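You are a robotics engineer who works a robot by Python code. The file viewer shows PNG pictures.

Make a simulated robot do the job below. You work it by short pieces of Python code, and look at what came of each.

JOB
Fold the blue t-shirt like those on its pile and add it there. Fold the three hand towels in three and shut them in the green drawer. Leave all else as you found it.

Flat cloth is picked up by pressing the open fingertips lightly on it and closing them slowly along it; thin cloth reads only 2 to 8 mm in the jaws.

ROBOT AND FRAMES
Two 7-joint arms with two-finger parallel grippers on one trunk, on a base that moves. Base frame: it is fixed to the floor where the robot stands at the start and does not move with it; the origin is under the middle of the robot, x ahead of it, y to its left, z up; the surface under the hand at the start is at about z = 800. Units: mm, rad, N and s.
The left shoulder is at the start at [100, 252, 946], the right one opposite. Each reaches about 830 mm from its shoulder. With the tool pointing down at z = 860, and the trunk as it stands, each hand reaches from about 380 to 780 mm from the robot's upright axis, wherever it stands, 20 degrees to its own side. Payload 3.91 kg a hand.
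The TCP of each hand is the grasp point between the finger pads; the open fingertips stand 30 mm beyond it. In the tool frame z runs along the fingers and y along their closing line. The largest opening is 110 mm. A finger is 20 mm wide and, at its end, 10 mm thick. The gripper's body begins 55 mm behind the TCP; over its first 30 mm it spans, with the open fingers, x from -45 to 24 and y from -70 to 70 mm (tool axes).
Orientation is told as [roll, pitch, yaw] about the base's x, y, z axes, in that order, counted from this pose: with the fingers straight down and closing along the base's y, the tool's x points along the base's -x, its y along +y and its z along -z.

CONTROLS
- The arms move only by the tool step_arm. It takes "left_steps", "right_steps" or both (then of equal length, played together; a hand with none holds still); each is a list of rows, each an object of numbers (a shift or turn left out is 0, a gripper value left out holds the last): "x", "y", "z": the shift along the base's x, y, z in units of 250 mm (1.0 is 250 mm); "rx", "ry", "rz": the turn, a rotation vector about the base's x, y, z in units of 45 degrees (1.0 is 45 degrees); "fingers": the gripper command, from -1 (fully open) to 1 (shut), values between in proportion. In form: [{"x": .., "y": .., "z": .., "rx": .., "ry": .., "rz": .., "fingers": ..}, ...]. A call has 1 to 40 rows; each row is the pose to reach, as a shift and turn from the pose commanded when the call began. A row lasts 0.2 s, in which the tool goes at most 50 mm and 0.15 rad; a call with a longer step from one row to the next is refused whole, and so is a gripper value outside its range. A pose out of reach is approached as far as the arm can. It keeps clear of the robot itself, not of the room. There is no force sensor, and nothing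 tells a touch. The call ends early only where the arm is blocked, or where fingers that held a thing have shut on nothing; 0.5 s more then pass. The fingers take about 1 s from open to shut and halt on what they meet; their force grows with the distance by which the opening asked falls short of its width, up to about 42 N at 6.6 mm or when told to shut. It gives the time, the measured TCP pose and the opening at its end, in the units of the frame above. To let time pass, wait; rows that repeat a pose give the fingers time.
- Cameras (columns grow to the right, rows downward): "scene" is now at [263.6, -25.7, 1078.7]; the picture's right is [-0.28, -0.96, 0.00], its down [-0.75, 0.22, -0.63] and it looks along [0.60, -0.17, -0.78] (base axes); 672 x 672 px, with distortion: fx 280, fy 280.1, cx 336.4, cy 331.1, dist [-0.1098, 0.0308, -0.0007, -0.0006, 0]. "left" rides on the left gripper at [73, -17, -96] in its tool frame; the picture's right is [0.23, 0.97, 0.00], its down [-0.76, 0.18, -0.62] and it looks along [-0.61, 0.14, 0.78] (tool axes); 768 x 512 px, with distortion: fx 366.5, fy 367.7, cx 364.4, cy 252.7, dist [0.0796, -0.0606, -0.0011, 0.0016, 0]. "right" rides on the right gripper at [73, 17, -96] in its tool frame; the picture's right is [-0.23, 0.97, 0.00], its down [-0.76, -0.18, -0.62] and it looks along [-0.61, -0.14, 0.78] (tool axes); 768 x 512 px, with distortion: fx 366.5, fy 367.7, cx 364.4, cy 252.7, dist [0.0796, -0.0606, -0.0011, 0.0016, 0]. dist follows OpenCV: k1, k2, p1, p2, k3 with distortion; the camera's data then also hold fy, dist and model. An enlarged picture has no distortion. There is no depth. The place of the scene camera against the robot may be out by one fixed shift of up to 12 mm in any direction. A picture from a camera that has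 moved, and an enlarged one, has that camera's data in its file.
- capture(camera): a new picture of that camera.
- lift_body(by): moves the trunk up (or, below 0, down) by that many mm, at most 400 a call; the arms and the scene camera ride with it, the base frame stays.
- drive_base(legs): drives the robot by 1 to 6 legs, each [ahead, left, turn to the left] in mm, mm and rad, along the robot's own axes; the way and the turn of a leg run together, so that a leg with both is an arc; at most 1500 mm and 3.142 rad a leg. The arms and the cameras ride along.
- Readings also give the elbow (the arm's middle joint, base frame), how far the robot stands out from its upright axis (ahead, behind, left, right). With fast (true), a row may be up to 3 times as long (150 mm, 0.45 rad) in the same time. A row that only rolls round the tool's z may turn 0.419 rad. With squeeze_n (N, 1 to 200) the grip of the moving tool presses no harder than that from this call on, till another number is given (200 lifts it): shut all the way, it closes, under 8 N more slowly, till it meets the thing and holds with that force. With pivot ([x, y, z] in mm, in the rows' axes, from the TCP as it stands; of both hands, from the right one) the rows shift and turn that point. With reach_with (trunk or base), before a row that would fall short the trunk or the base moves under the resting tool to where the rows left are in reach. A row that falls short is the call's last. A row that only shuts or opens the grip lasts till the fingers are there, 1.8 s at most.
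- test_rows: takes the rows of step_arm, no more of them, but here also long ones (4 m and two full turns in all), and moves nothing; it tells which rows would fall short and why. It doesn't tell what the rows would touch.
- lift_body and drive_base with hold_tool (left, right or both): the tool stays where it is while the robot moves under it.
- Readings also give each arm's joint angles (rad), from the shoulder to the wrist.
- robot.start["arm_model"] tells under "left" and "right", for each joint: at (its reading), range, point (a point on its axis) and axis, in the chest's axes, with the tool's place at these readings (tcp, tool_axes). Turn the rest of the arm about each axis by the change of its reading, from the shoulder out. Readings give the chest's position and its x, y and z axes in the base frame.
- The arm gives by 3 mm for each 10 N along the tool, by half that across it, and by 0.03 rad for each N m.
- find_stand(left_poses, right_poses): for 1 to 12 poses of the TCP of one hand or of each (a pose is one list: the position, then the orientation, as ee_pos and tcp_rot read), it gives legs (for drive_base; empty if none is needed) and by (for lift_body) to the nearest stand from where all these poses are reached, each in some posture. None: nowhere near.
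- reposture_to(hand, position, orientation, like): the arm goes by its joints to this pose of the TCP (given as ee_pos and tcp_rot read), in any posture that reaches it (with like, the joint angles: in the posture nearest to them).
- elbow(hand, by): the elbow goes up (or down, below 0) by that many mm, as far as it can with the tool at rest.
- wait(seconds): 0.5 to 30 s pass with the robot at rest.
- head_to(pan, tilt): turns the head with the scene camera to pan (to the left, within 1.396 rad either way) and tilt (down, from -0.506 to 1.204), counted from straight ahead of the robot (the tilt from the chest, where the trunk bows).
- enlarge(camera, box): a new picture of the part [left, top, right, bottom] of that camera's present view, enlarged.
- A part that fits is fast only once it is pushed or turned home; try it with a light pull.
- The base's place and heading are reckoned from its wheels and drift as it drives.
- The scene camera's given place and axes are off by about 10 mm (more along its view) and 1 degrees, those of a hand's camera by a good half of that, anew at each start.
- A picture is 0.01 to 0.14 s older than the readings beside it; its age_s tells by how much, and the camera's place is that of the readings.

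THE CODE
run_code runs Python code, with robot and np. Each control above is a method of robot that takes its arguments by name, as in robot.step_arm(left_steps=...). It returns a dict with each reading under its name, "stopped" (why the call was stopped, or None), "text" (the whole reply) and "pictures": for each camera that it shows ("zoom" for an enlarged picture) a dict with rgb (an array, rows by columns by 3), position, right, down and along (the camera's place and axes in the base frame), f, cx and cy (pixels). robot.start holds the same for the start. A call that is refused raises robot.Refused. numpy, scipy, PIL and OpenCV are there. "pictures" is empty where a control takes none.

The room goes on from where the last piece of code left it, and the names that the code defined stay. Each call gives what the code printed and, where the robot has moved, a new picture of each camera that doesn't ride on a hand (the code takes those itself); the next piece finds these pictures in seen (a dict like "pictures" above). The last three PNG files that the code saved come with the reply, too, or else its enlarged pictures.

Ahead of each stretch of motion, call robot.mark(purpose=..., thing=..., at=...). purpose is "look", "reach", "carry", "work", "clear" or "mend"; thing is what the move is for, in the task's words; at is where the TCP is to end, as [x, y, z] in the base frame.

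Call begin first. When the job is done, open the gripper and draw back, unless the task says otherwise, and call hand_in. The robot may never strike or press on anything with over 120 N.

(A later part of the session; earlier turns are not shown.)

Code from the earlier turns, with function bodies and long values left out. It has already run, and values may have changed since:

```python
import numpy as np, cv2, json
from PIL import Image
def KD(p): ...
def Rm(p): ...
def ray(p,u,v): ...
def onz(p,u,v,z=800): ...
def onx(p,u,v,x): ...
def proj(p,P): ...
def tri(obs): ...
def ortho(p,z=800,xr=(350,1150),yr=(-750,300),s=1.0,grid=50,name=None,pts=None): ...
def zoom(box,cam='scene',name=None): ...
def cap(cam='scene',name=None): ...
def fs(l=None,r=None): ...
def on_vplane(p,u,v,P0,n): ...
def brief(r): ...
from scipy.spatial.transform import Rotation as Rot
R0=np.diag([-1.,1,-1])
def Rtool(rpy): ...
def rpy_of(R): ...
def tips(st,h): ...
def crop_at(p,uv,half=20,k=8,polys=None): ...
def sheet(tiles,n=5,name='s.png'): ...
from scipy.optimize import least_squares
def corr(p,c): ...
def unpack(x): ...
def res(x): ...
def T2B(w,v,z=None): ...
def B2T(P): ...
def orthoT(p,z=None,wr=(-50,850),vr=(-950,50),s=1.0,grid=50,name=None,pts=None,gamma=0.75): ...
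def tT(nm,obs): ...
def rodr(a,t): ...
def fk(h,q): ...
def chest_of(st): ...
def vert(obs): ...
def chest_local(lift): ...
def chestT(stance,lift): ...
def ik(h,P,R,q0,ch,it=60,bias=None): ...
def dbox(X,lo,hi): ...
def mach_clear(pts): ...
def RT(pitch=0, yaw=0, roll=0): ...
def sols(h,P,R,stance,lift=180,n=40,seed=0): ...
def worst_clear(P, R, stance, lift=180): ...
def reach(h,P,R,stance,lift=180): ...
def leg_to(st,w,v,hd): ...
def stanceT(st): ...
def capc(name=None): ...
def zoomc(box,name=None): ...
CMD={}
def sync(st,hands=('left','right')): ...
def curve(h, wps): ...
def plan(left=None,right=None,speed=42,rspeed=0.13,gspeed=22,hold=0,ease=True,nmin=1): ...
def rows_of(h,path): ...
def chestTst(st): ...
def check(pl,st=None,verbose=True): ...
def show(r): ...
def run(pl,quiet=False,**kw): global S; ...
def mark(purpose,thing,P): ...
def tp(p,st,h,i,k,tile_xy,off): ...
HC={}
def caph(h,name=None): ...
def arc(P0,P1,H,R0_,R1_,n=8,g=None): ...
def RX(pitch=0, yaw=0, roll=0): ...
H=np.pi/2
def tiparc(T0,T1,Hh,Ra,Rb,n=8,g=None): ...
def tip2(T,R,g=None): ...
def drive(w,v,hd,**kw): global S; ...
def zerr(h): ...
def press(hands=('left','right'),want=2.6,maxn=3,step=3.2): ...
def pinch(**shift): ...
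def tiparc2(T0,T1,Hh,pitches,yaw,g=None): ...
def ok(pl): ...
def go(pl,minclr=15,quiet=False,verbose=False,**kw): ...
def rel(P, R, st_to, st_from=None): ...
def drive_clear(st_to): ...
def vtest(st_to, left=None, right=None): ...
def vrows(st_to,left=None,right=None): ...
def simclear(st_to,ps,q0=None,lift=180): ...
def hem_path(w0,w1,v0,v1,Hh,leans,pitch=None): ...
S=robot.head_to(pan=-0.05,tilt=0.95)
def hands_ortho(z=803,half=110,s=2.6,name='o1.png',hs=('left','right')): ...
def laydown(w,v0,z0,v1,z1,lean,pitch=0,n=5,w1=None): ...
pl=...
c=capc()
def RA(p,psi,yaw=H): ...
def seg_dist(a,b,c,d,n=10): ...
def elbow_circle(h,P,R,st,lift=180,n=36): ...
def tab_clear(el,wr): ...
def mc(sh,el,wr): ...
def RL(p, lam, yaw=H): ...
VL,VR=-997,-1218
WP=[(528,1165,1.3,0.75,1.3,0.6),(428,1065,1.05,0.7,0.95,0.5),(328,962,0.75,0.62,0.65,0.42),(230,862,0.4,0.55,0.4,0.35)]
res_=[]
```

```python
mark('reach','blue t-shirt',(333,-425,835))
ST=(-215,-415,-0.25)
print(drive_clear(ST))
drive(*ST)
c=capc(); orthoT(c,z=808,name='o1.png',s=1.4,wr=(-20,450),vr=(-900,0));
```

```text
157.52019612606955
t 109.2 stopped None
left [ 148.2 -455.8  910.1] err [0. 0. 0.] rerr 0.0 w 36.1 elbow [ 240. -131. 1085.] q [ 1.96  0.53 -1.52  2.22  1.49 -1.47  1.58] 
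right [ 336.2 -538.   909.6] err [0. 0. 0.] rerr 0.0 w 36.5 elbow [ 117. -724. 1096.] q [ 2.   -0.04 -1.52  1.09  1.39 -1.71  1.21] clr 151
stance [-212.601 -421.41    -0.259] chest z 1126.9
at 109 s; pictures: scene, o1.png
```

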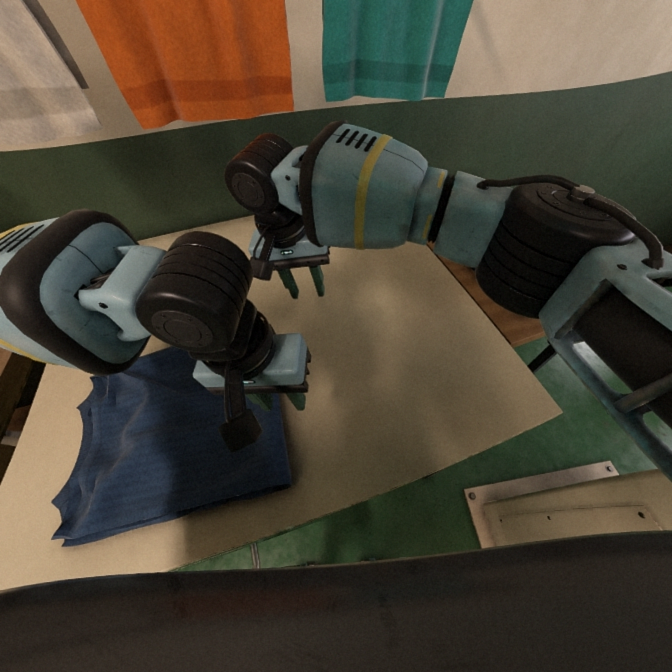

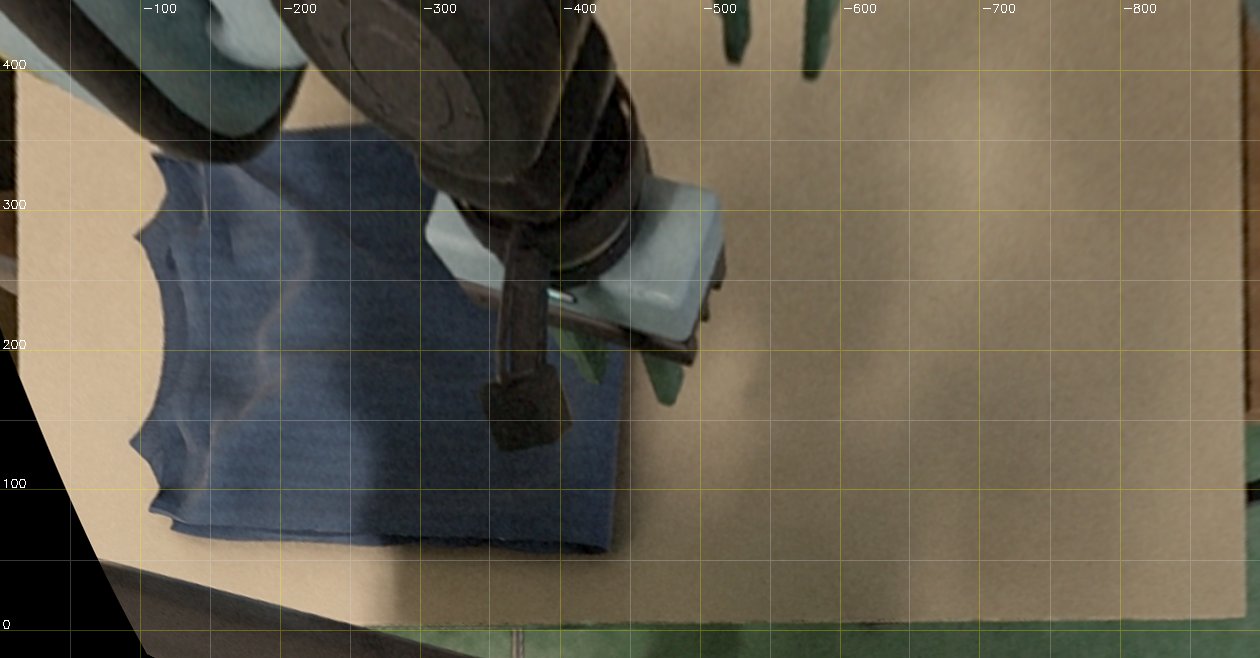

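```python
RLp=RX(-0.2,0,0.17); RRp=RX(-0.12,0,0.17)
pl=plan(left=[tip2((205,-370,880),RX(0,-0.25,0),44),tip2((300,-365,868),RX(-0.1,-0.1,0.1),50),tip2((332,-420,842),RLp,52)],
        right=[tip2((275,-610,880),RX(0.0,-0.25,0),44),tip2((150,-540,868),RX(-0.06,-0.1,0.1),50),tip2((105,-418,840),RRp,52)],speed=40)
go(pl,verbose=True)
hands_ortho(z=808)
HL=caph('left','l.png');HR=caph('right','r.png')
```

```text
left 11 rows; ik err 0.0 machine clear 564 elbow end [ 245. -179. 1085.] min z 1085 q [ 1.97  0.39 -1.61  1.36  1.63 -1.7   1.25]
right 11 rows; ik err 0.0 machine clear 113 elbow end [  96. -760. 1022.] min z 1022 q [ 1.77  0.08 -1.51  1.92  1.43 -1.54  1.55]
every row is in reach
t 112.0 stopped None
left [ 338.1 -425.5  870.9] err [ 0.1 -0.5 -0.1] rerr 0.002 w 53.1 elbow [ 245. -178. 1081.] q [ 1.96  0.39 -1.59  1.36  1.62 -1.72  1.25] 
right [ 108.5 -424.1  869.3] err [-0.  -1.1 -0.1] rerr 0.005 w 52.8 elbow [  96. -760. 1021.] q [ 1.77  0.08 -1.5   1.92  1.43 -1.55  1.55] clr 150
stance [-212.64  -421.808   -0.259] chest z 1127.2
at 112 s; pictures: scene, o1.png, l.png, r.png
```

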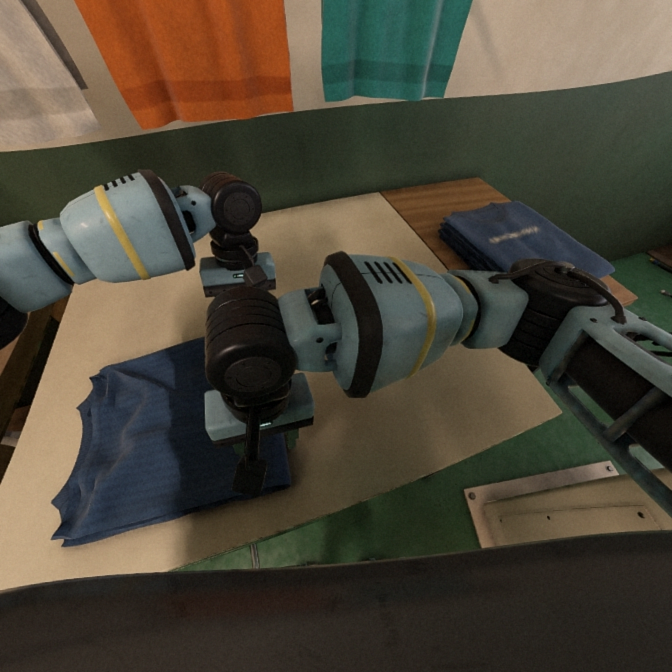

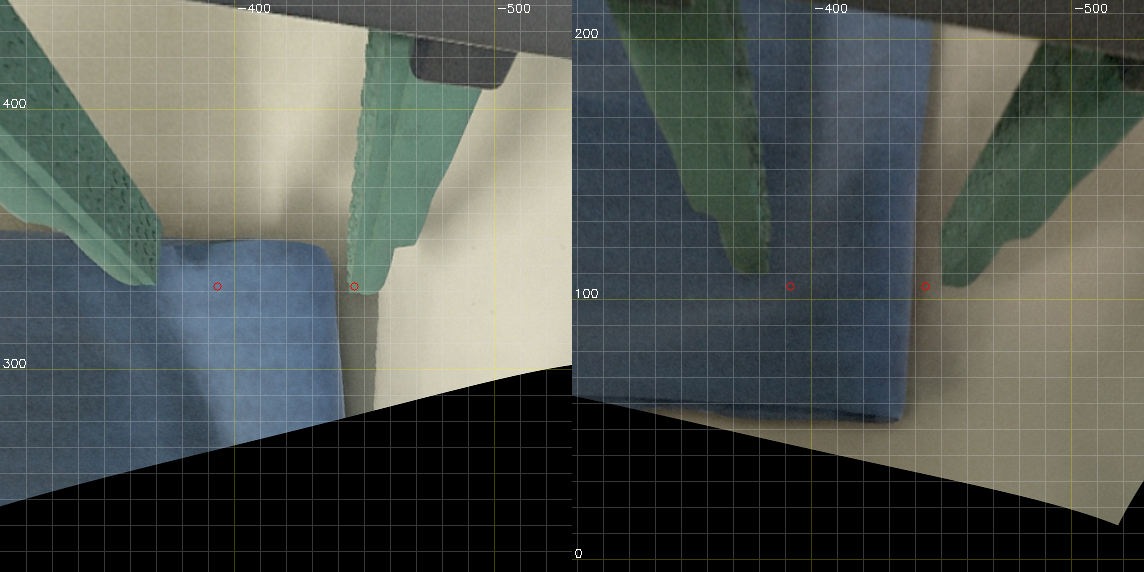

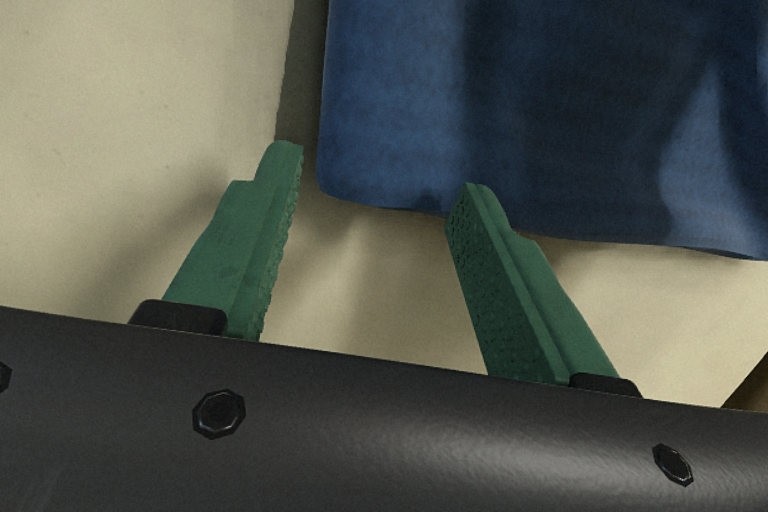

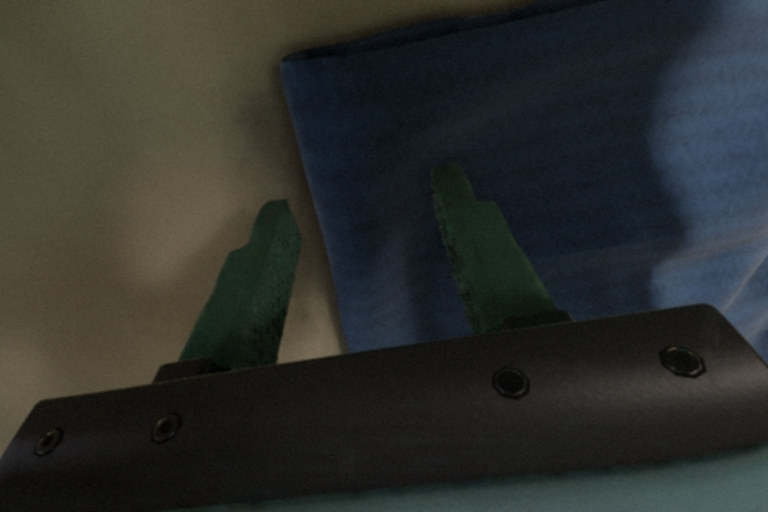

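```python
pl=plan(left=[tip2((324,-418,822),RLp),tip2((324,-418,805),RLp)],right=[tip2((98,-417,821),RRp),tip2((98,-417,804),RRp)],speed=12,hold=1)
go(pl)
press(want=2.4)
zl=(CMD['left'][0]+30*CMD['left'][1][:,2])[2]; zr=(CMD['right'][0]+30*CMD['right'][1][:,2])[2]; print(zl,zr)
HL=caph('left','l.png');HR=caph('right','r.png')
```

```text
t 113.3 stopped None
left [ 329.6 -423.5  834.2] err [-0.3 -0.6  0.2] rerr 0.002 w 53.1 elbow [ 243. -176. 1066.] q [ 1.91  0.4  -1.63  1.38  1.59 -1.65  1.26] 
right [ 100.9 -423.   833.8] err [-0.7 -0.9  0.4] rerr 0.005 w 52.8 elbow [  89. -760. 1000.] q [ 1.71  0.09 -1.56  1.91  1.35 -1.5   1.54] clr 150
stance [-212.64  -421.808   -0.259] chest z 1126.6
press {'left': (833.9, np.float64(3.1)), 'right': (833.5, np.float64(3.3))}
801.8 800.8
at 114 s; pictures: scene, l.png, r.png
```

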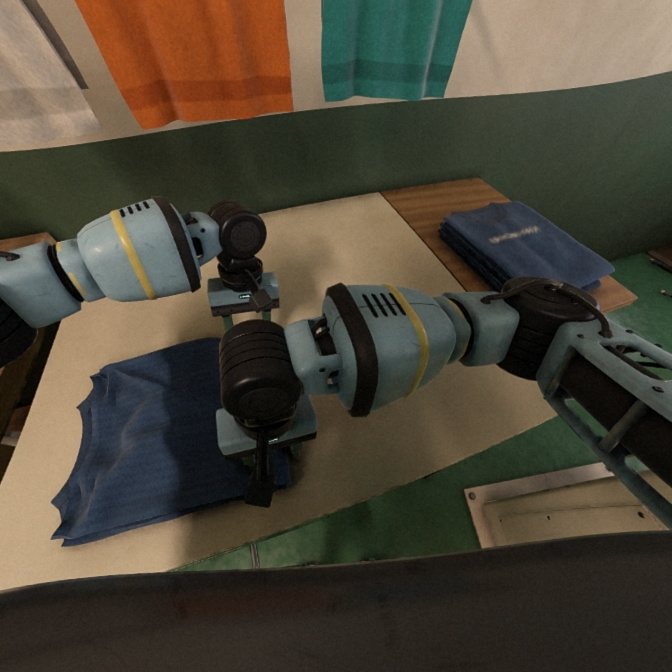

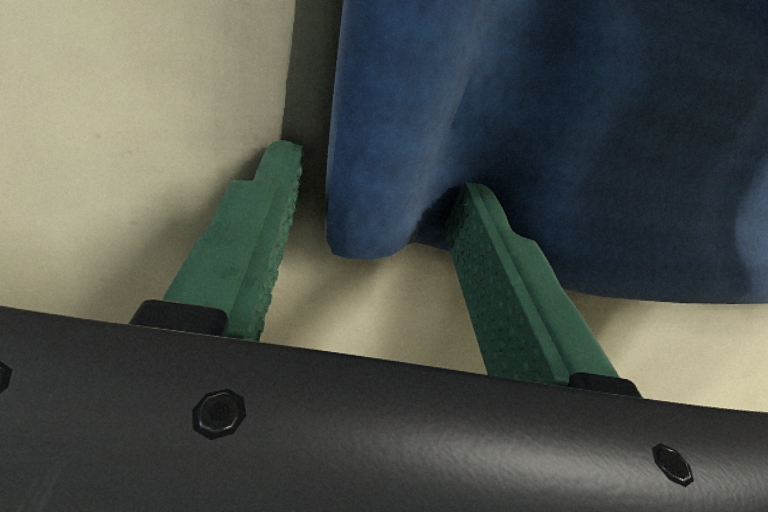

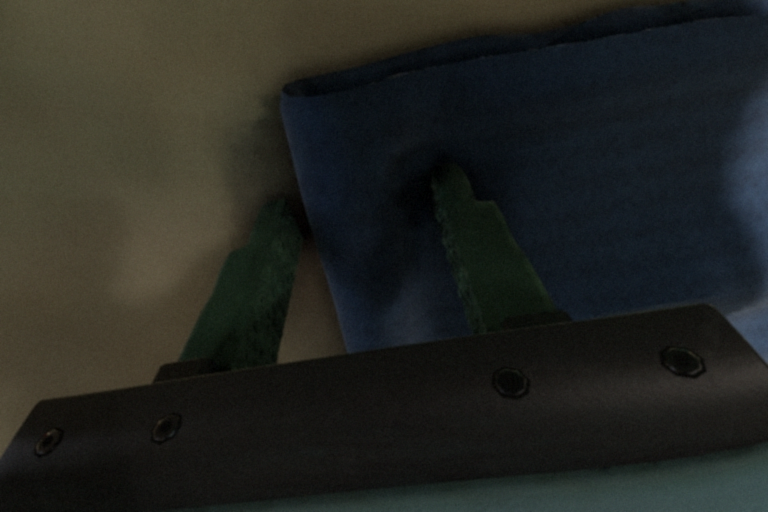

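```python
pl=plan(left=[tip2((324,-409,802.8),RX(-0.2,0,0.23),32),tip2((324,-400,803),RX(-0.2,0,0.36),12),tip2((324,-399,803),RX(-0.2,0,0.37),0)],
        right=[tip2((98,-408,801.8),RX(-0.12,0,0.23),32),tip2((98,-399,802),RX(-0.12,0,0.36),12),tip2((98,-398,802),RX(-0.12,0,0.37),0)],gspeed=6.5,ease=False,hold=1)
go(pl)
HL=caph('left','l.png');HR=caph('right','r.png')
```

```text
t 115.9 stopped None
left [ 329.3 -411.   833.1] err [-0.7 -1.4  2.7] rerr 0.002 w 8.5 elbow [ 243. -203. 1069.] q [ 1.92  0.32 -1.7   1.29  1.57 -1.78  1.28] 
right [ 101.7 -410.1  832.3] err [ 0.1 -1.3  2.5] rerr 0.005 w 9.5 elbow [  73. -782.  981.] q [ 1.64  0.16 -1.53  1.95  1.31 -1.34  1.46] clr 142
stance [-212.64  -421.808   -0.259] chest z 1127.7
at 116 s; pictures: scene, l.png, r.png
```

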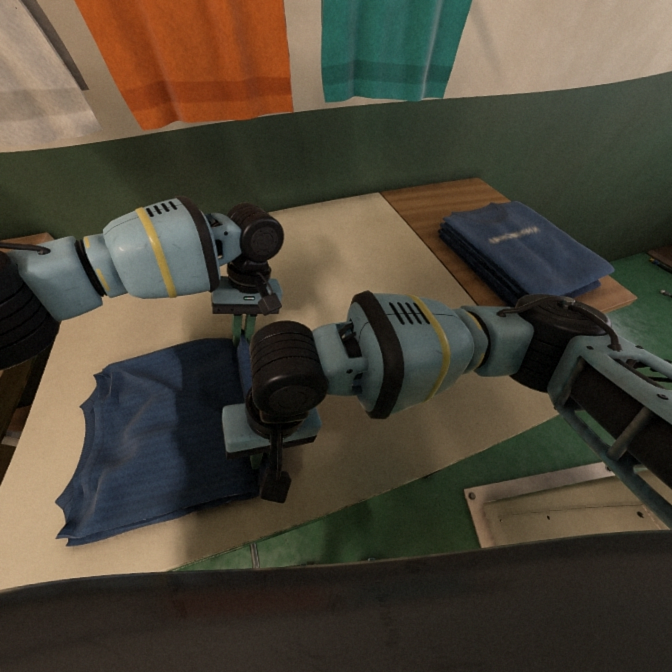

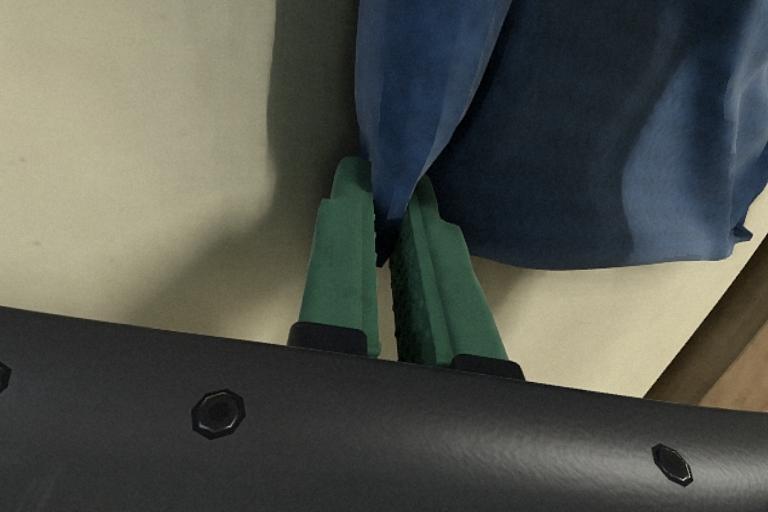

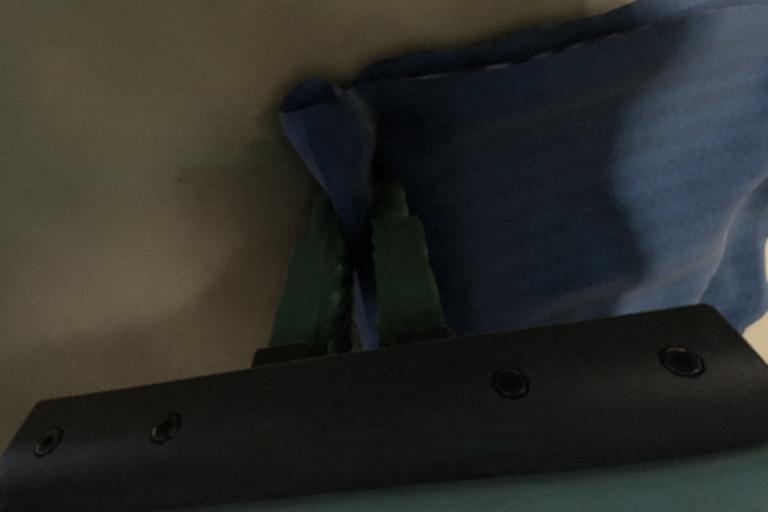

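```python
SEP=226
def pair(c,z,phi,pl_,ll,pr_,lr,sep=None):
    sep=SEP if sep is None else sep
    Rz=Rot.from_euler('z',phi-H).as_matrix(); e=Rz@np.array([0,1.,0]); c=np.array([c[0],c[1],z],float)
    return tip2(c+e*sep/2,Rz@RL(pl_,ll)),tip2(c-e*sep/2,Rz@RL(pr_,lr))
F=(-90,-535,-0.6)
cc,_=rel((330,-1085,1175),R0,F); print(cc, H+stanceT(S)[2]-F[2])
K=[pair((213,-390),900,0.05,-0.15,0.2,-0.15,0.12),pair((228,-400),1010,0.3,0.15,0.15,0.15,0.05),pair((265,-470),1110,0.8,0.55,0.2,0.55,0.1),
   pair((320,-610),1172,1.4,0.9,0.42,0.9,0.3),pair(cc[:2],1178,1.91,1.1,0.62,1.1,0.5)]
pl=plan(left=[k[0] for k in K],right=[k[1] for k in K],speed=36,rspeed=0.125)
check(pl)
def trace(pl,st=None,every=3,ch=None,q0=None):
    st=st or S; ch=ch or chestTst(st)
    for h,path in pl.items():
        q=np.array(st[h+'_joint angles'] if q0 is None else q0[h]); print(h)
        for i,(P,R,g) in enumerate(path):
            q,e,pts=ik(h,P,R,q,ch)
            if i%every==0 or i==len(path)-1: print(' ',i,P.round(),q.round(2),'el',pts[3].round(),'wr',pts[5].round(),round(e),round(mach_clear(pts)))
trace(pl)
```

```text
[ 367.113 -799.679 1175.   ] 1.9117963267948967
left 25 rows; ik err 0.0 machine clear 389 elbow end [ 203. -360. 1117.] min z 1075 q [ 2.02 -0.18 -1.09  1.52  0.25 -1.76  2.97]
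right 25 rows; ik err 0.0 machine clear 8 elbow end [ -74. -974. 1200.] min z 990 q [ 2.45  0.92 -1.67  1.63  0.99 -0.9  -0.9 ]
every row is in reach
left
  0 [ 330. -407.  844.] [ 1.94  0.35 -1.68  1.33  1.58 -1.78  1.29] el [ 244. -192. 1075.] wr [ 368. -469. 1020.] 0 654
  3 [ 332. -386.  940.] [ 2.05  0.55 -1.52  1.53  1.71 -1.77  1.33] el [ 239. -126. 1114.] wr [ 370. -406. 1125.] 0 654
  6 [ 339. -361. 1040.] [ 2.14  0.75 -1.36  1.66  1.82 -1.69  1.5 ] el [ 218.  -62. 1145.] wr [ 358. -325. 1226.] 0 654
  9 [ 338. -366. 1103.] [ 2.2   0.84 -1.27  1.78  1.81 -1.53  1.79] el [ 202.  -33. 1160.] wr [ 323. -291. 1277.] 0 654
  12 [ 336. -380. 1146.] [ 2.24  0.9  -1.22  1.91  1.68 -1.37  2.13] el [ 191.  -17. 1168.] wr [ 281. -282. 1299.] 0 654
  15 [ 327. -434. 1180.] [ 2.31  0.79 -1.25  2.01  1.41 -1.29  2.58] el [ 204.  -47. 1189.] wr [ 232. -331. 1308.] 0 654
  18 [ 317. -507. 1189.] [ 2.08  0.47 -1.02  2.02  0.92 -1.59  2.86] el [ 243. -150. 1139.] wr [ 188. -413. 1292.] 0 586
  21 [ 309. -601. 1189.] [ 2.    0.09 -1.02  1.83  0.5  -1.78  2.92] el [ 237. -274. 1113.] wr [ 156. -526. 1273.] 0 476
  24 [ 303. -684. 1189.] [ 2.02 -0.18 -1.09  1.52  0.25 -1.76  2.97] el [ 203. -360. 1117.] wr [ 136. -626. 1259.] 0 389
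right
  0 [ 102. -406.  844.] [ 1.67  0.13 -1.52  1.94  1.34 -1.38  1.49] el [  80. -772.  990.] wr [ 125. -468. 1022.] 0 146
  3 [ 105. -400.  940.] [ 1.9  -0.04 -1.41  1.86  1.57 -1.66  1.56] el [ 113. -724. 1068.] wr [ 127. -422. 1128.] 0 151
  6 [ 120. -429. 1040.] [ 2.16 -0.12 -1.32  1.77  1.73 -1.95  1.36] el [ 116. -699. 1158.] wr [ 121. -399. 1228.] 0 151
  9 [ 150. -486. 1103.] [ 2.5  -0.01 -1.46  1.76  1.83 -1.94  0.94] el [  84. -726. 1260.] wr [ 119. -420. 1279.] 0 151
  12 [ 190. -560. 1146.] [ 2.6   0.16 -1.51  1.84  1.64 -1.97  0.51] el [  56. -777. 1289.] wr [ 121. -475. 1302.] 0 143
  15 [ 243. -647. 1180.] [ 2.62  0.39 -1.57  1.91  1.35 -1.86  0.06] el [  22. -846. 1288.] wr [ 136. -561. 1312.] 0 111
  18 [ 296. -738. 1190.] [ 2.59  0.64 -1.64  1.93  1.08 -1.58 -0.31] el [ -19. -913. 1259.] wr [ 158. -663. 1297.] 0 65
  21 [ 344. -830. 1190.] [ 2.51  0.84 -1.67  1.82  0.95 -1.21 -0.62] el [ -57. -958. 1221.] wr [ 185. -776. 1279.] 0 23
  24 [ 378. -900. 1190.] [ 2.45  0.92 -1.67  1.63  0.99 -0.9  -0.9 ] el [ -74. -974. 1200.] wr [ 207. -864. 1266.] 0 8
at 116 s; pictures: scene
```

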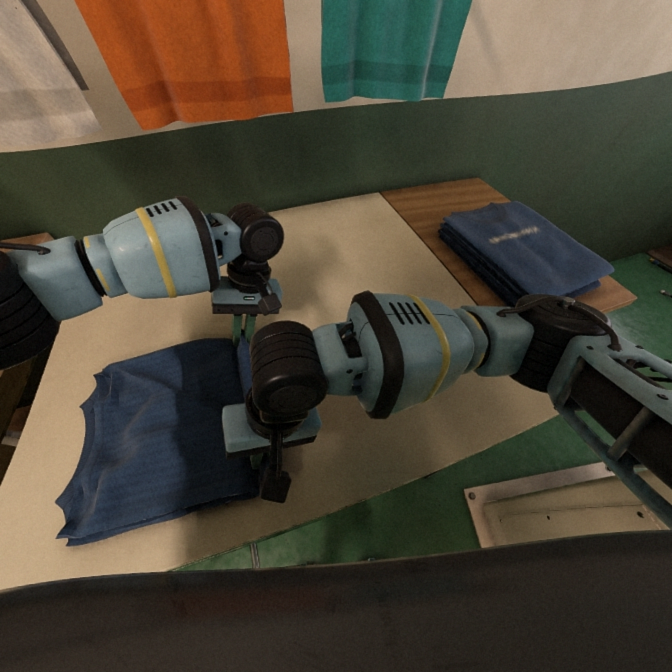

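```python
def all_sols(h,P,R,st,lift=180,n=30,seed=1):
    rs=np.random.RandomState(seed); ch=chestT(st,lift); out=[]
    for i in range(n):
        q0=np.array([rs.uniform(0.8,2.6),rs.uniform(-0.3,1.0),rs.uniform(-2.2,0.5),1.3,rs.uniform(-0.5,2.2),-1.0,rs.uniform(-2.8,2.8)])
        q,e,pts=ik(h,P,R,q0,ch)
        if e<1 and q[5]<0: out.append((q,pts))
    out.sort(key=lambda o:o[1][3][2]); return out
for yaw in (H,-H):
    print('left yaw',yaw)
    for (tw,tz,pL,aL,pR,aR) in WP:
        P,R,_=tip2((tw,VL,tz),RL(pL,aL,yaw)); ss=all_sols('left',P,R,F)
        print(tw,len(ss)); 
        for q,pts in ([ss[0],ss[len(ss)//2],ss[-1]] if ss else []): print('   ',q.round(2),pts[3].round())
print('right')
for (tw,tz,pL,aL,pR,aR) in WP:
    P,R,_=tip2((tw,VR,tz),RL(pR,aR)); ss=all_sols('right',P,R,F,n=40); print(tw,len(ss))
    for q,pts in ss[:14:2]: print('   ',q.round(2),pts[3].round(),round(mach_clear(pts)),round(tab_clear(pts[3],pts[5])))
```

```text
left yaw 1.5707963267948966
528 30
    [ 1.6  -0.38 -0.27  1.24 -0.3  -1.05  2.05] [ 272. -634. 1008.]
    [ 1.97  0.07 -1.12  1.24  0.22 -1.08  2.77] [ 381. -557. 1102.]
    [ 2.78 -0.16 -2.53  1.23  0.82 -0.57 -2.44] [ 287. -570. 1314.]
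428 30
    [ 1.41 -0.36 -0.56  1.44 -0.31 -1.33  2.41] [ 246. -620.  953.]
    [ 1.78 -0.03 -1.11  1.44  0.16 -1.37  2.95] [ 354. -576. 1038.]
    [ 2.72 -0.19 -2.36  1.44  0.93 -0.78 -2.33] [ 281. -587. 1301.]
328 30
    [ 1.28 -0.38 -0.77  1.48 -0.25 -1.53  2.75] [ 216. -612.  922.]
    [ 1.45 -0.24 -0.97  1.48 -0.01 -1.56  2.98] [ 272. -603.  951.]
    [ 2.58 -0.27 -2.22  1.48  1.08 -0.89 -2.24] [ 277. -618. 1258.]
230 14
    [ 1.38 -0.29 -1.11  1.41  0.21 -1.55 -2.98] [ 247. -605.  933.]
    [ 1.78 -0.19 -1.54  1.41  0.66 -1.37 -2.58] [ 312. -615. 1032.]
    [ 2.39 -0.36 -2.18  1.41  1.22 -0.83 -2.15] [ 269. -647. 1201.]
left yaw -1.5707963267948966
528 24
    [ 1.6  -0.38 -0.27  1.24 -0.3  -1.05 -1.09] [ 272. -634. 1008.]
    [ 1.97  0.07 -1.12  1.24  0.22 -1.08 -0.38] [ 381. -557. 1102.]
    [ 2.73 -0.1  -2.42  1.23  0.8  -0.62  0.61] [ 304. -562. 1305.]
428 26
    [ 1.4  -0.36 -0.56  1.44 -0.31 -1.33 -0.74] [ 245. -620.  952.]
    [ 1.84  0.   -1.19  1.44  0.22 -1.36 -0.11] [ 363. -572. 1057.]
    [ 2.83 -0.32 -2.53  1.44  1.   -0.64  0.97] [ 239. -600. 1318.]
328 27
    [ 1.28 -0.38 -0.77  1.48 -0.25 -1.53 -0.39] [ 216. -612.  922.]
    [ 1.65 -0.14 -1.19  1.48  0.22 -1.53  0.07] [ 316. -597.  998.]
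    [ 2.68 -0.36 -2.35  1.48  1.17 -0.76  0.99] [ 245. -626. 1279.]
230 27
    [ 1.22 -0.38 -0.95  1.41  0.   -1.57 -0.03] [ 202. -605.  907.]
    [ 1.47 -0.25 -1.22  1.41  0.33 -1.52  0.26] [ 269. -606.  953.]
    [ 2.42 -0.38 -2.2   1.41  1.24 -0.8   1.  ] [ 263. -648. 1206.]
right
528 32
    [ 1.88 -0.05 -0.05  0.7  -0.1  -0.74 -1.6 ] [ 108. -953. 1089.] 50 224
    [ 1.88 -0.1   0.08  0.7  -0.18 -0.74 -1.67] [ 114. -943. 1089.] 51 224
    [ 1.89  0.02 -0.27  0.7   0.03 -0.75 -1.47] [  98. -969. 1092.] 47 228
    [ 1.91  0.08 -0.44  0.7   0.13 -0.74 -1.38] [  91. -980. 1097.] 45 235
    [ 1.93  0.12 -0.57  0.7   0.2  -0.73 -1.31] [  86. -988. 1102.] 42 241
    [ 1.99  0.18 -0.81  0.7   0.33 -0.71 -1.18] [   76. -1000.  1115.] 38 255
    [ 2.    0.19 -0.85  0.7   0.36 -0.71 -1.16] [   75. -1001.  1117.] 37 258
428 31
    [ 1.59  0.12 -0.11  1.22  0.14 -1.27 -1.84] [  57. -985.  995.] 37 145
    [ 1.59  0.13 -0.14  1.22  0.16 -1.26 -1.82] [  55. -988.  996.] 36 147
    [ 1.61  0.22 -0.28  1.22  0.26 -1.24 -1.72] [   39. -1008.  1002.] 29 161
    [ 1.65  0.32 -0.45  1.22  0.37 -1.21 -1.61] [   22. -1029.  1015.] 21 181
    [ 1.68  0.38 -0.57  1.22  0.45 -1.18 -1.53] [   11. -1041.  1026.] 16 196
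    [ 1.81  0.51 -0.88  1.22  0.62 -1.08 -1.36] [  -12. -1066.  1062.] 7 235
    [ 1.83  0.52 -0.92  1.22  0.65 -1.07 -1.34] [  -14. -1068.  1067.] 6 240
328 33
    [ 1.37  0.29 -0.13  1.46  0.27 -1.55 -1.94] [   -9. -1006.   938.] 19 106
    [ 1.37  0.3  -0.15  1.46  0.29 -1.55 -1.92] [  -12. -1009.   939.] 17 109
    [ 1.39  0.39 -0.26  1.46  0.38 -1.52 -1.84] [  -27. -1026.   948.] 7 129
    [ 1.45  0.53 -0.46  1.46  0.54 -1.44 -1.69] [  -53. -1054.   972.] -9 169
    [ 1.5   0.6  -0.59  1.46  0.62 -1.4  -1.62] [  -65. -1067.   988.] -18 192
    [ 1.66  0.73 -0.91  1.46  0.79 -1.27 -1.46] [  -87. -1091.  1033.] -33 225
    [ 1.7   0.76 -0.99  1.46  0.83 -1.24 -1.43] [  -90. -1095.  1043.] -35 229
230 31
    [ 1.14  0.4  -0.08  1.59  0.33 -1.69 -2.04] [  -76. -1005.   893.] -7 91
    [ 1.15  0.46 -0.14  1.59  0.39 -1.67 -1.99] [  -87. -1016.   899.] -17 107
    [ 1.16  0.52 -0.22  1.59  0.46 -1.64 -1.92] [  -99. -1028.   909.] -26 127
    [ 1.22  0.68 -0.43  1.59  0.63 -1.55 -1.77] [ -125. -1057.   939.] -47 165
    [ 1.3   0.77 -0.6   1.59  0.73 -1.47 -1.68] [ -138. -1075.   964.] -60 174
    [ 1.51  0.92 -0.97  1.59  0.9  -1.32 -1.53] [ -154. -1098.  1017.] -71 185
    [ 1.56  0.94 -1.05  1.59  0.93 -1.28 -1.51] [ -156. -1102.  1028.] -72 185
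at 116 s; pictures: none, as the robot has not moved
```

```python
VL,VR=-1000,-1226
WP2=[(528,1150,1.25,0.6,1.15,0.45),(430,1055,0.85,0.62,0.8,0.35),(330,957,0.38,0.6,0.48,0.22),(240,866,-0.05,0.58,0.2,0.12)]
def laypath(WPs,n=4):
    Ls=[];Rs=[]; A=np.array(WPs,float)
    for s in np.linspace(0,len(A)-1,(len(A)-1)*n+1):
        tw,tz,pL,aL,pR,aR=[np.interp(s,np.arange(len(A)),A[:,j]) for j in range(6)]
        Ls.append(tip2((tw,VL,tz),RL(pL,aL,-H))); Rs.append(tip2((tw,VR,tz),RL(pR,aR)))
    return Ls,Rs
Ls,Rs=laypath(WP2)
for st in [(-85,-540,-0.42),(-85,-555,-0.42),(-70,-550,-0.45),(-100,-555,-0.45)]:
    print(st); ch=chestT(st,180)
    for h,path,q in (('left',Ls,[1.97,0.07,-1.12,1.24,0.22,-1.08,-0.38]),('right',Rs,[1.8,0,-0.05,0.9,-0.1,-0.8,-1.6])):
        for i,(P,R,_) in enumerate(path):
            q,e,pts=ik(h,P,R,q,ch)
            if i%4==0: print('  ',h[0],q.round(2),'el',pts[3].round(),'wr',pts[5].round(),'e',round(e),*( ['clr',round(mach_clear(pts)),'worst',worst_clear(P,R,st) and round(worst_clear(P,R,st))] if h=='right' else []))
```

```text
(-85, -540, -0.42)
   l [ 2.05 -0.32 -1.15  0.82  0.21 -1.03 -0.35] el [ 308. -582. 1127.] wr [ 356. -876. 1207.] e 0
   l [ 1.87 -0.32 -1.09  1.09  0.34 -1.3  -0.21] el [ 304. -580. 1073.] wr [ 295. -872. 1173.] e 0
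   l [ 1.68 -0.37 -1.05  1.16  0.53 -1.4  -0.02] el [ 281. -586. 1022.] wr [ 263. -876. 1126.] e 0
   l [ 1.51 -0.38 -1.09  1.14  0.76 -1.3   0.12] el [ 258. -580.  975.] wr [ 249. -879. 1050.] e 0
   r [ 1.76  0.2   0.02  1.01  0.16 -1.1  -1.85] el [ 139. -990. 1052.] wr [  347. -1130.  1231.] e 0 clr 59 worst 42
   r [ 1.56  0.33  0.04  1.31  0.27 -1.54 -1.98] el [   94. -1015.   994.] wr [  282. -1151.  1199.] e 0 clr 53 worst 14
   r [ 1.37  0.45  0.09  1.43  0.38 -1.83 -2.09] el [   42. -1033.   952.] wr [  231. -1178.  1147.] e 0 clr 46 worst -9
   r [ 1.18  0.53  0.12  1.46  0.43 -1.98 -2.17] el [  -11. -1038.   918.] wr [  197. -1200.  1080.] e 0 clr 32 worst -28
(-85, -555, -0.42)
   l [ 2.03 -0.25 -1.15  0.94  0.21 -1.09 -0.35] el [ 323. -582. 1120.] wr [ 356. -876. 1207.] e 0
   l [ 1.85 -0.27 -1.09  1.18  0.34 -1.34 -0.2 ] el [ 315. -583. 1066.] wr [ 295. -872. 1173.] e 0
   l [ 1.63 -0.34 -1.02  1.25  0.49 -1.45 -0.03] el [ 284. -592. 1007.] wr [ 263. -876. 1126.] e 0
   l [ 1.42 -0.38 -1.    1.23  0.65 -1.39  0.07] el [ 248. -587.  951.] wr [ 249. -879. 1050.] e 0
   r [ 1.74  0.18  0.02  1.08  0.13 -1.13 -1.82] el [ 141. -999. 1043.] wr [  347. -1130.  1231.] e 0 clr 46 worst 32
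   r [ 1.54  0.31  0.04  1.36  0.26 -1.57 -1.96] el [   96. -1024.   987.] wr [  282. -1151.  1199.] e 0 clr 44 worst 9
   r [ 1.35  0.42  0.09  1.49  0.37 -1.86 -2.07] el [   43. -1041.   944.] wr [  231. -1178.  1147.] e 0 clr 37 worst -13
   r [ 1.15  0.58  0.05  1.52  0.52 -1.98 -2.07] el [  -25. -1059.   918.] wr [  197. -1200.  1080.] e 0 clr 18 worst -29
(-70, -550, -0.45)
   l [ 2.01 -0.22 -1.16  1.02  0.19 -1.15 -0.32] el [ 344. -581. 1116.] wr [ 356. -876. 1207.] e 0
   l [ 1.84 -0.26 -1.09  1.23  0.32 -1.39 -0.17] el [ 332. -587. 1062.] wr [ 295. -872. 1173.] e 0
   l [ 1.62 -0.33 -1.02  1.29  0.47 -1.49  0.  ] el [ 298. -595. 1002.] wr [ 263. -876. 1126.] e 0
   l [ 1.38 -0.38 -0.98  1.27  0.6  -1.42  0.09] el [ 256. -590.  943.] wr [ 249. -879. 1050.] e 0
   r [ 1.73  0.17  0.01  1.09  0.15 -1.14 -1.83] el [ 144. -997. 1041.] wr [  347. -1130.  1231.] e 0 clr 55 worst 40
   r [ 1.54  0.3   0.03  1.37  0.27 -1.57 -1.97] el [   99. -1022.   986.] wr [  282. -1151.  1199.] e 0 clr 53 worst 14
   r [ 1.35  0.42  0.08  1.49  0.38 -1.86 -2.08] el [   45. -1039.   944.] wr [  231. -1178.  1147.] e 0 clr 45 worst -8
   r [ 1.15  0.57  0.04  1.52  0.52 -1.98 -2.09] el [  -23. -1055.   918.] wr [  197. -1200.  1080.] e 0 clr 25 worst -25
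(-100, -555, -0.45)
   l [ 2.02 -0.21 -1.15  0.94  0.22 -1.07 -0.36] el [ 318. -582. 1119.] wr [ 356. -876. 1207.] e 0
   l [ 1.85 -0.22 -1.08  1.19  0.35 -1.33 -0.21] el [ 311. -583. 1065.] wr [ 295. -872. 1173.] e 0
   l [ 1.64 -0.29 -1.    1.26  0.51 -1.45 -0.04] el [ 281. -591. 1007.] wr [ 263. -876. 1126.] e 0
   l [ 1.41 -0.34 -0.95  1.24  0.65 -1.41  0.05] el [ 241. -588.  948.] wr [ 249. -879. 1050.] e 0
   r [ 1.81  0.14 -0.01  0.92  0.12 -1.04 -1.81] el [ 125. -994. 1065.] wr [  347. -1130.  1231.] e 0 clr 37 worst 21
   r [ 1.59  0.26  0.    1.25  0.24 -1.51 -1.96] el [   85. -1019.  1001.] wr [  282. -1151.  1199.] e 0 clr 30 worst -2
   r [ 1.41  0.38  0.04  1.4   0.34 -1.82 -2.07] el [   35. -1037.   955.] wr [  231. -1178.  1147.] e 0 clr 24 worst -25
   r [ 1.23  0.47  0.06  1.44  0.38 -1.98 -2.15] el [  -16. -1043.   919.] wr [  197. -1200.  1080.] e 0 clr 11 worst -39
at 116 s; pictures: none, as the robot has not moved
```

```python
mark('mend','blue t-shirt',(330,-410,832))
def RD(az,tilt):
    # hand camera looks toward azimuth az, tool tilted that way by tilt
    return Rot.from_euler('z',az).as_matrix()@RX(tilt,0)
pl=plan(left=[tip2((324,-412,806),RX(-0.2,0,0.3),36),tip2((324,-420,812),RX(-0.2,0,0.25),50),tip2((322,-415,865),RX(-0.1,-0.2,0.15),52),
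              ((285,-270,950),RD(-1.45,0.25)),((225,-105,965),RD(-2.7,0.65))],speed=40,gspeed=14,rspeed=0.14)
go(pl,verbose=True)
B1=caph('left','l.png'); SB1=S
```

```text
left 26 rows; ik err 0.0 machine clear 654 elbow end [  64.  103. 1111.] min z 1068 q [ 1.89  1.44 -1.39  1.83  2.15 -1.88 -1.96]
every row is in reach
t 121.6 stopped None
left [ 224.3 -105.3  965.5] err [-0.7 -0.3  0.5] rerr 0.005 w 50.6 elbow [  64.  104. 1109.] q [ 1.84  1.44 -1.33  1.83  2.14 -1.88 -1.95] 
right [ 101.6 -409.4  832.1] err [ 0.  -0.6  2.3] rerr 0.007 w 9.5 elbow [  73. -781.  980.] q [ 1.64  0.16 -1.52  1.95  1.32 -1.33  1.46] clr 142
stance [-212.64  -421.808   -0.259] chest z 1127.5
at 122 s; pictures: scene, l.png
```

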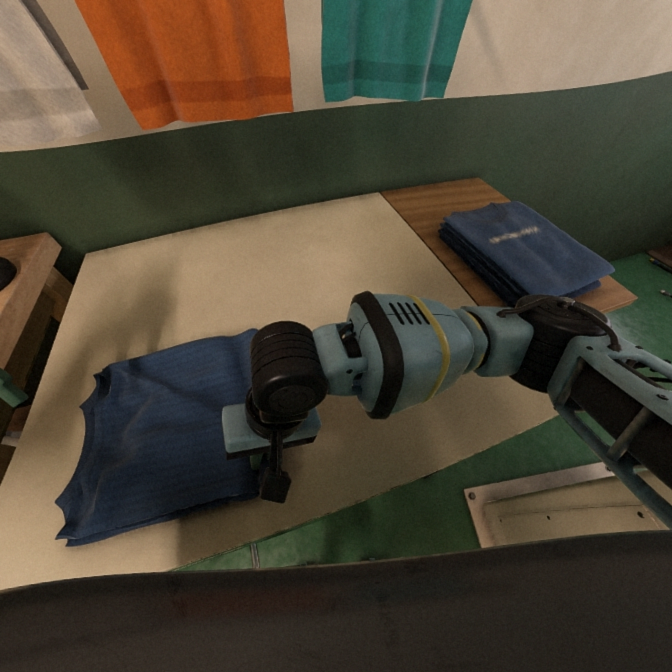

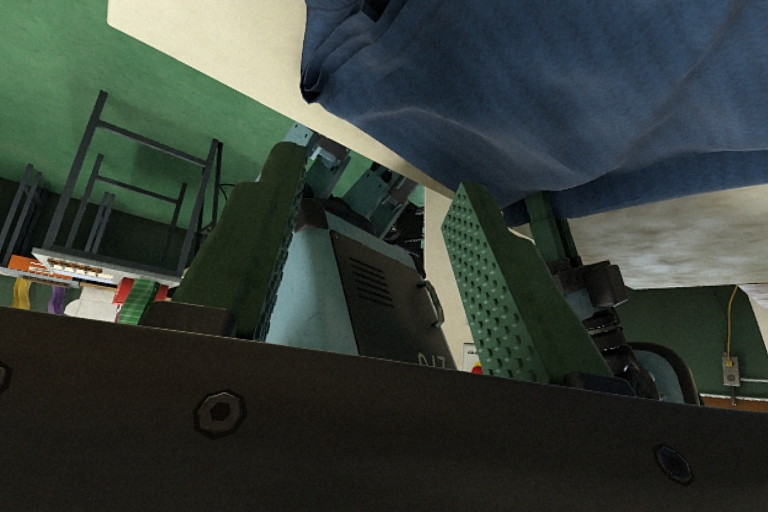

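```python
Z1=corr(zoom([240,100,500,360],'left'),HC['left'])
def robot_pts(P,st):
    x,y,h=st['robot x, y, heading']; return np.array(P,float)@Rot.from_euler('z',h).as_matrix().T+[x,y,0]
im=(255*(Z1['rgb']/255.)**0.6).astype(np.uint8).copy(); Hh,Ww=im.shape[:2]
im=im[::-1,::-1].copy()
def dl(A,B,col,txt=None):
    uv=proj(Z1,robot_pts([A,B],SB1)); uv=(np.array([Ww-1,Hh-1])-uv).astype(int); cv2.line(im,tuple(map(int,uv[0])),tuple(map(int,uv[1])),col,1)
    if txt: cv2.putText(im,txt,tuple(map(int,uv[0])),0,.4,col,1)
for x,col in ((0,(255,0,0)),(-100,(255,255,0))):
    dl((x,130,797),(x,-130,797),col,f'x{x} z797'); dl((x,130,950),(x,130,650),col); dl((x,-130,950),(x,-130,650),col)
Image.fromarray(im).save('a.png')
# torso's lower front-left corner and lower front-right corner, taken as mirror images of each other
def to_robot(P,st):
    x,y,h=st['robot x, y, heading']; return (np.array(P,float)-[x,y,0])@Rot.from_euler('z',h).as_matrix()
def mirror_fit(p,uvL,uvR,st):
    f=lambda X: np.r_[proj(p,robot_pts([X],st))[0]-uvL,proj(p,robot_pts([[X[0],-X[1],X[2]]],st))[0]-uvR]
    so=least_squares(f,[0,100,850.]); return so.x.round(),so.fun.round(1)
print(mirror_fit(B1,(331,230),(416,272),SB1))
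print(Z1['rgb'].shape)
```

```text
(array([  6., 127., 829.]), array([-0.3,  0.6,  0.4, -0.9]))
(512, 768, 3)
at 122 s; pictures: a.png
```

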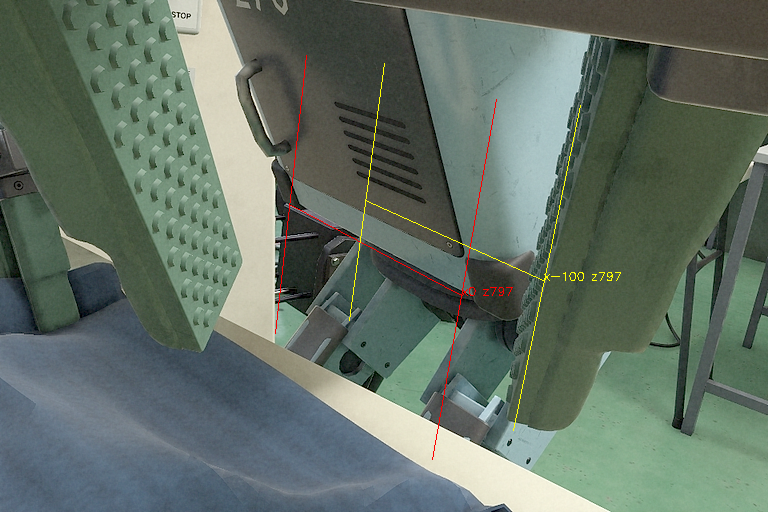

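```python
fl=lambda u,v:(767-u,511-v)
print('guard top',mirror_fit(Z1,fl(470,402),fl(325,316),SB1))
print('guard low',mirror_fit(Z1,fl(452,432),fl(305,352),SB1))
print('torso corner',mirror_fit(Z1,fl(468,292),fl(287,204),SB1))
print('plate bolt',mirror_fit(Z1,fl(452,245),fl(283,168),SB1))
for y in (100,140,185,230):
    o=to_robot(Z1['position'],SB1); d=to_robot(Z1['position']+ray(Z1,*fl(425,415)),SB1)-o; print('left leg front edge if y=',y,(o+d*(y-o[1])/d[1]).round())
```

```text
guard top (array([-53., 111., 677.]), array([ 2.7, -4. , -3.4,  5. ]))
guard low (array([-36., 108., 645.]), array([ 6.7, -8.9, -8.4, 11.1]))
torso corner (array([ -1., 134., 799.]), array([ 1.2, -2.3, -1.6,  3. ]))
plate bolt (array([ 15., 125., 838.]), array([ 0.2, -0.5, -0.3,  0.6]))
left leg front edge if y= 100 [-13. 100. 672.]
left leg front edge if y= 140 [ 29. 140. 705.]
left leg front edge if y= 185 [ 76. 185. 741.]
left leg front edge if y= 230 [123. 230. 778.]
at 122 s; pictures: none, as the robot has not moved
```

```python
mark('reach','blue t-shirt',(332,-423,832))
RLp=RX(-0.28,-np.pi,0.17)
pl=plan(left=[tip2((290,-300,900),RX(-0.4,-3.0,0.0),52),tip2((324,-412,845),RLp,52)],speed=42)
go(pl,verbose=True)
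hands_ortho(z=810,hs=('left',))
HL=caph('left','l.png')
```

```text
left 10 rows; ik err 0.0 machine clear 654 elbow end [ 242. -174. 1068.] min z 1068 q [ 1.9   0.4  -1.5   1.34  1.62 -1.8  -1.91]
every row is in reach
t 124.2 stopped None
left [ 331.5 -417.9  873.2] err [-0.8 -1.  -0.2] rerr 0.001 w 50.6 elbow [ 244. -175. 1075.] q [ 1.94  0.4  -1.56  1.34  1.66 -1.77 -1.91] 
right [ 101.7 -409.3  832. ] err [ 0.1 -0.5  2.2] rerr 0.007 w 9.5 elbow [  74. -781.  979.] q [ 1.64  0.16 -1.52  1.95  1.32 -1.34  1.46] clr 143
stance [-212.64  -421.808   -0.259] chest z 1126.1
at 124 s; pictures: scene, o1.png, l.png
```

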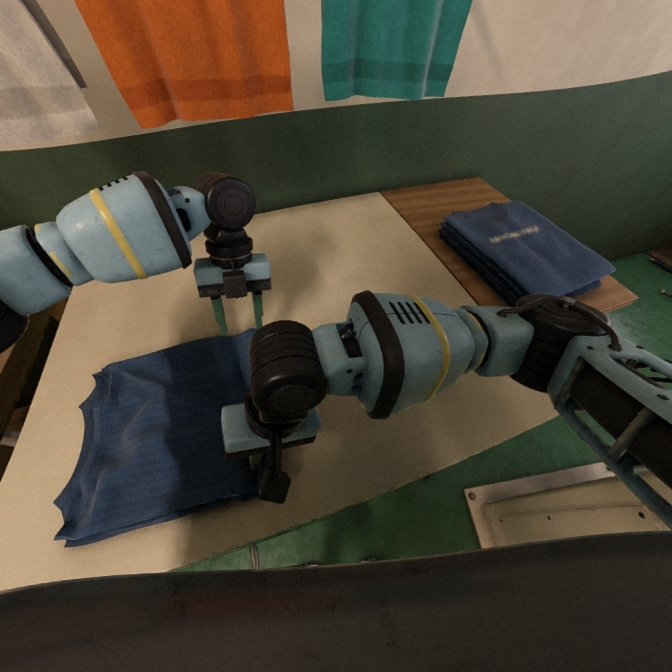

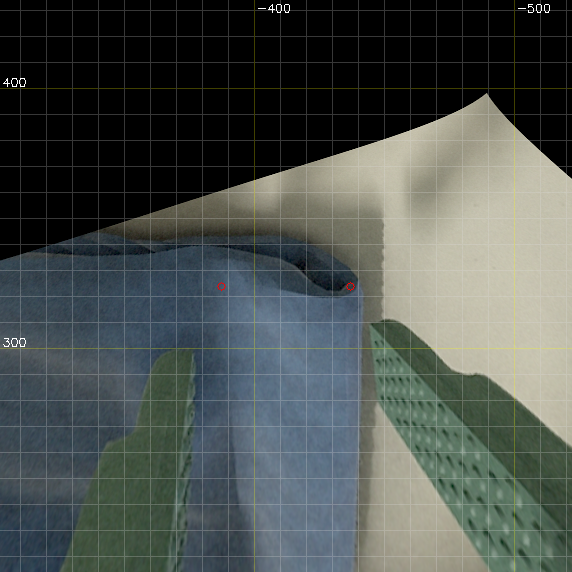

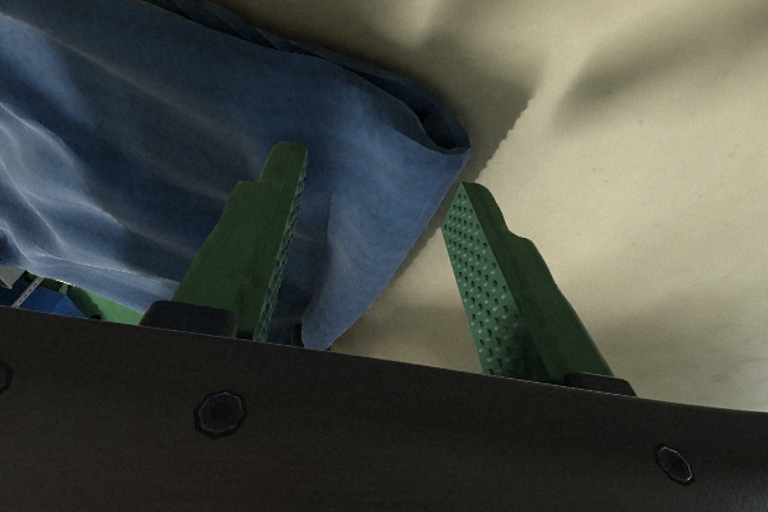

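```python
go(plan(left=[tip2((323,-421,828),RLp,56),tip2((323,-419,803.5),RLp,56)],speed=12,hold=1))
press(hands=('left',),want=2.6)
zl=(CMD['left'][0]+30*CMD['left'][1][:,2])[2]; print(zl)
go(plan(left=[tip2((323,-409,zl+1),RX(-0.28,-np.pi,0.23),33),tip2((323,-400,zl+1.2),RX(-0.28,-np.pi,0.36),12),tip2((323,-399,zl+1.2),RX(-0.28,-np.pi,0.37),0)],gspeed=6.5,ease=False,hold=1))
HL=caph('left','l.png')
```

```text
t 125.6 stopped None
left [ 330.7 -425.4  834.2] err [-0.6 -1.6  2.3] rerr 0.002 w 54.5 elbow [ 242. -185. 1054.] q [ 1.87  0.37 -1.57  1.29  1.61 -1.71 -1.93] 
right [ 101.6 -409.3  832.1] err [-0.  -0.5  2.3] rerr 0.008 w 9.5 elbow [  74. -781.  979.] q [ 1.64  0.16 -1.52  1.95  1.32 -1.34  1.46] clr 143
stance [-212.64  -421.808   -0.259] chest z 1126.2
press {'left': (834.2, np.float64(2.3))}
803.5
t 127.7 stopped None
left [ 331.  -410.9  832.7] err [-0.3 -1.5  1.1] rerr 0.002 w 8.1 elbow [ 243. -209. 1062.] q [ 1.9   0.3  -1.66  1.21  1.6  -1.83 -1.9 ] 
right [ 101.6 -409.5  832.1] err [ 0.  -0.7  2.3] rerr 0.007 w 9.5 elbow [  73. -781.  980.] q [ 1.64  0.16 -1.52  1.95  1.32 -1.34  1.46] clr 142
stance [-212.64  -421.808   -0.259] chest z 1126.8
at 128 s; pictures: scene, l.png
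```

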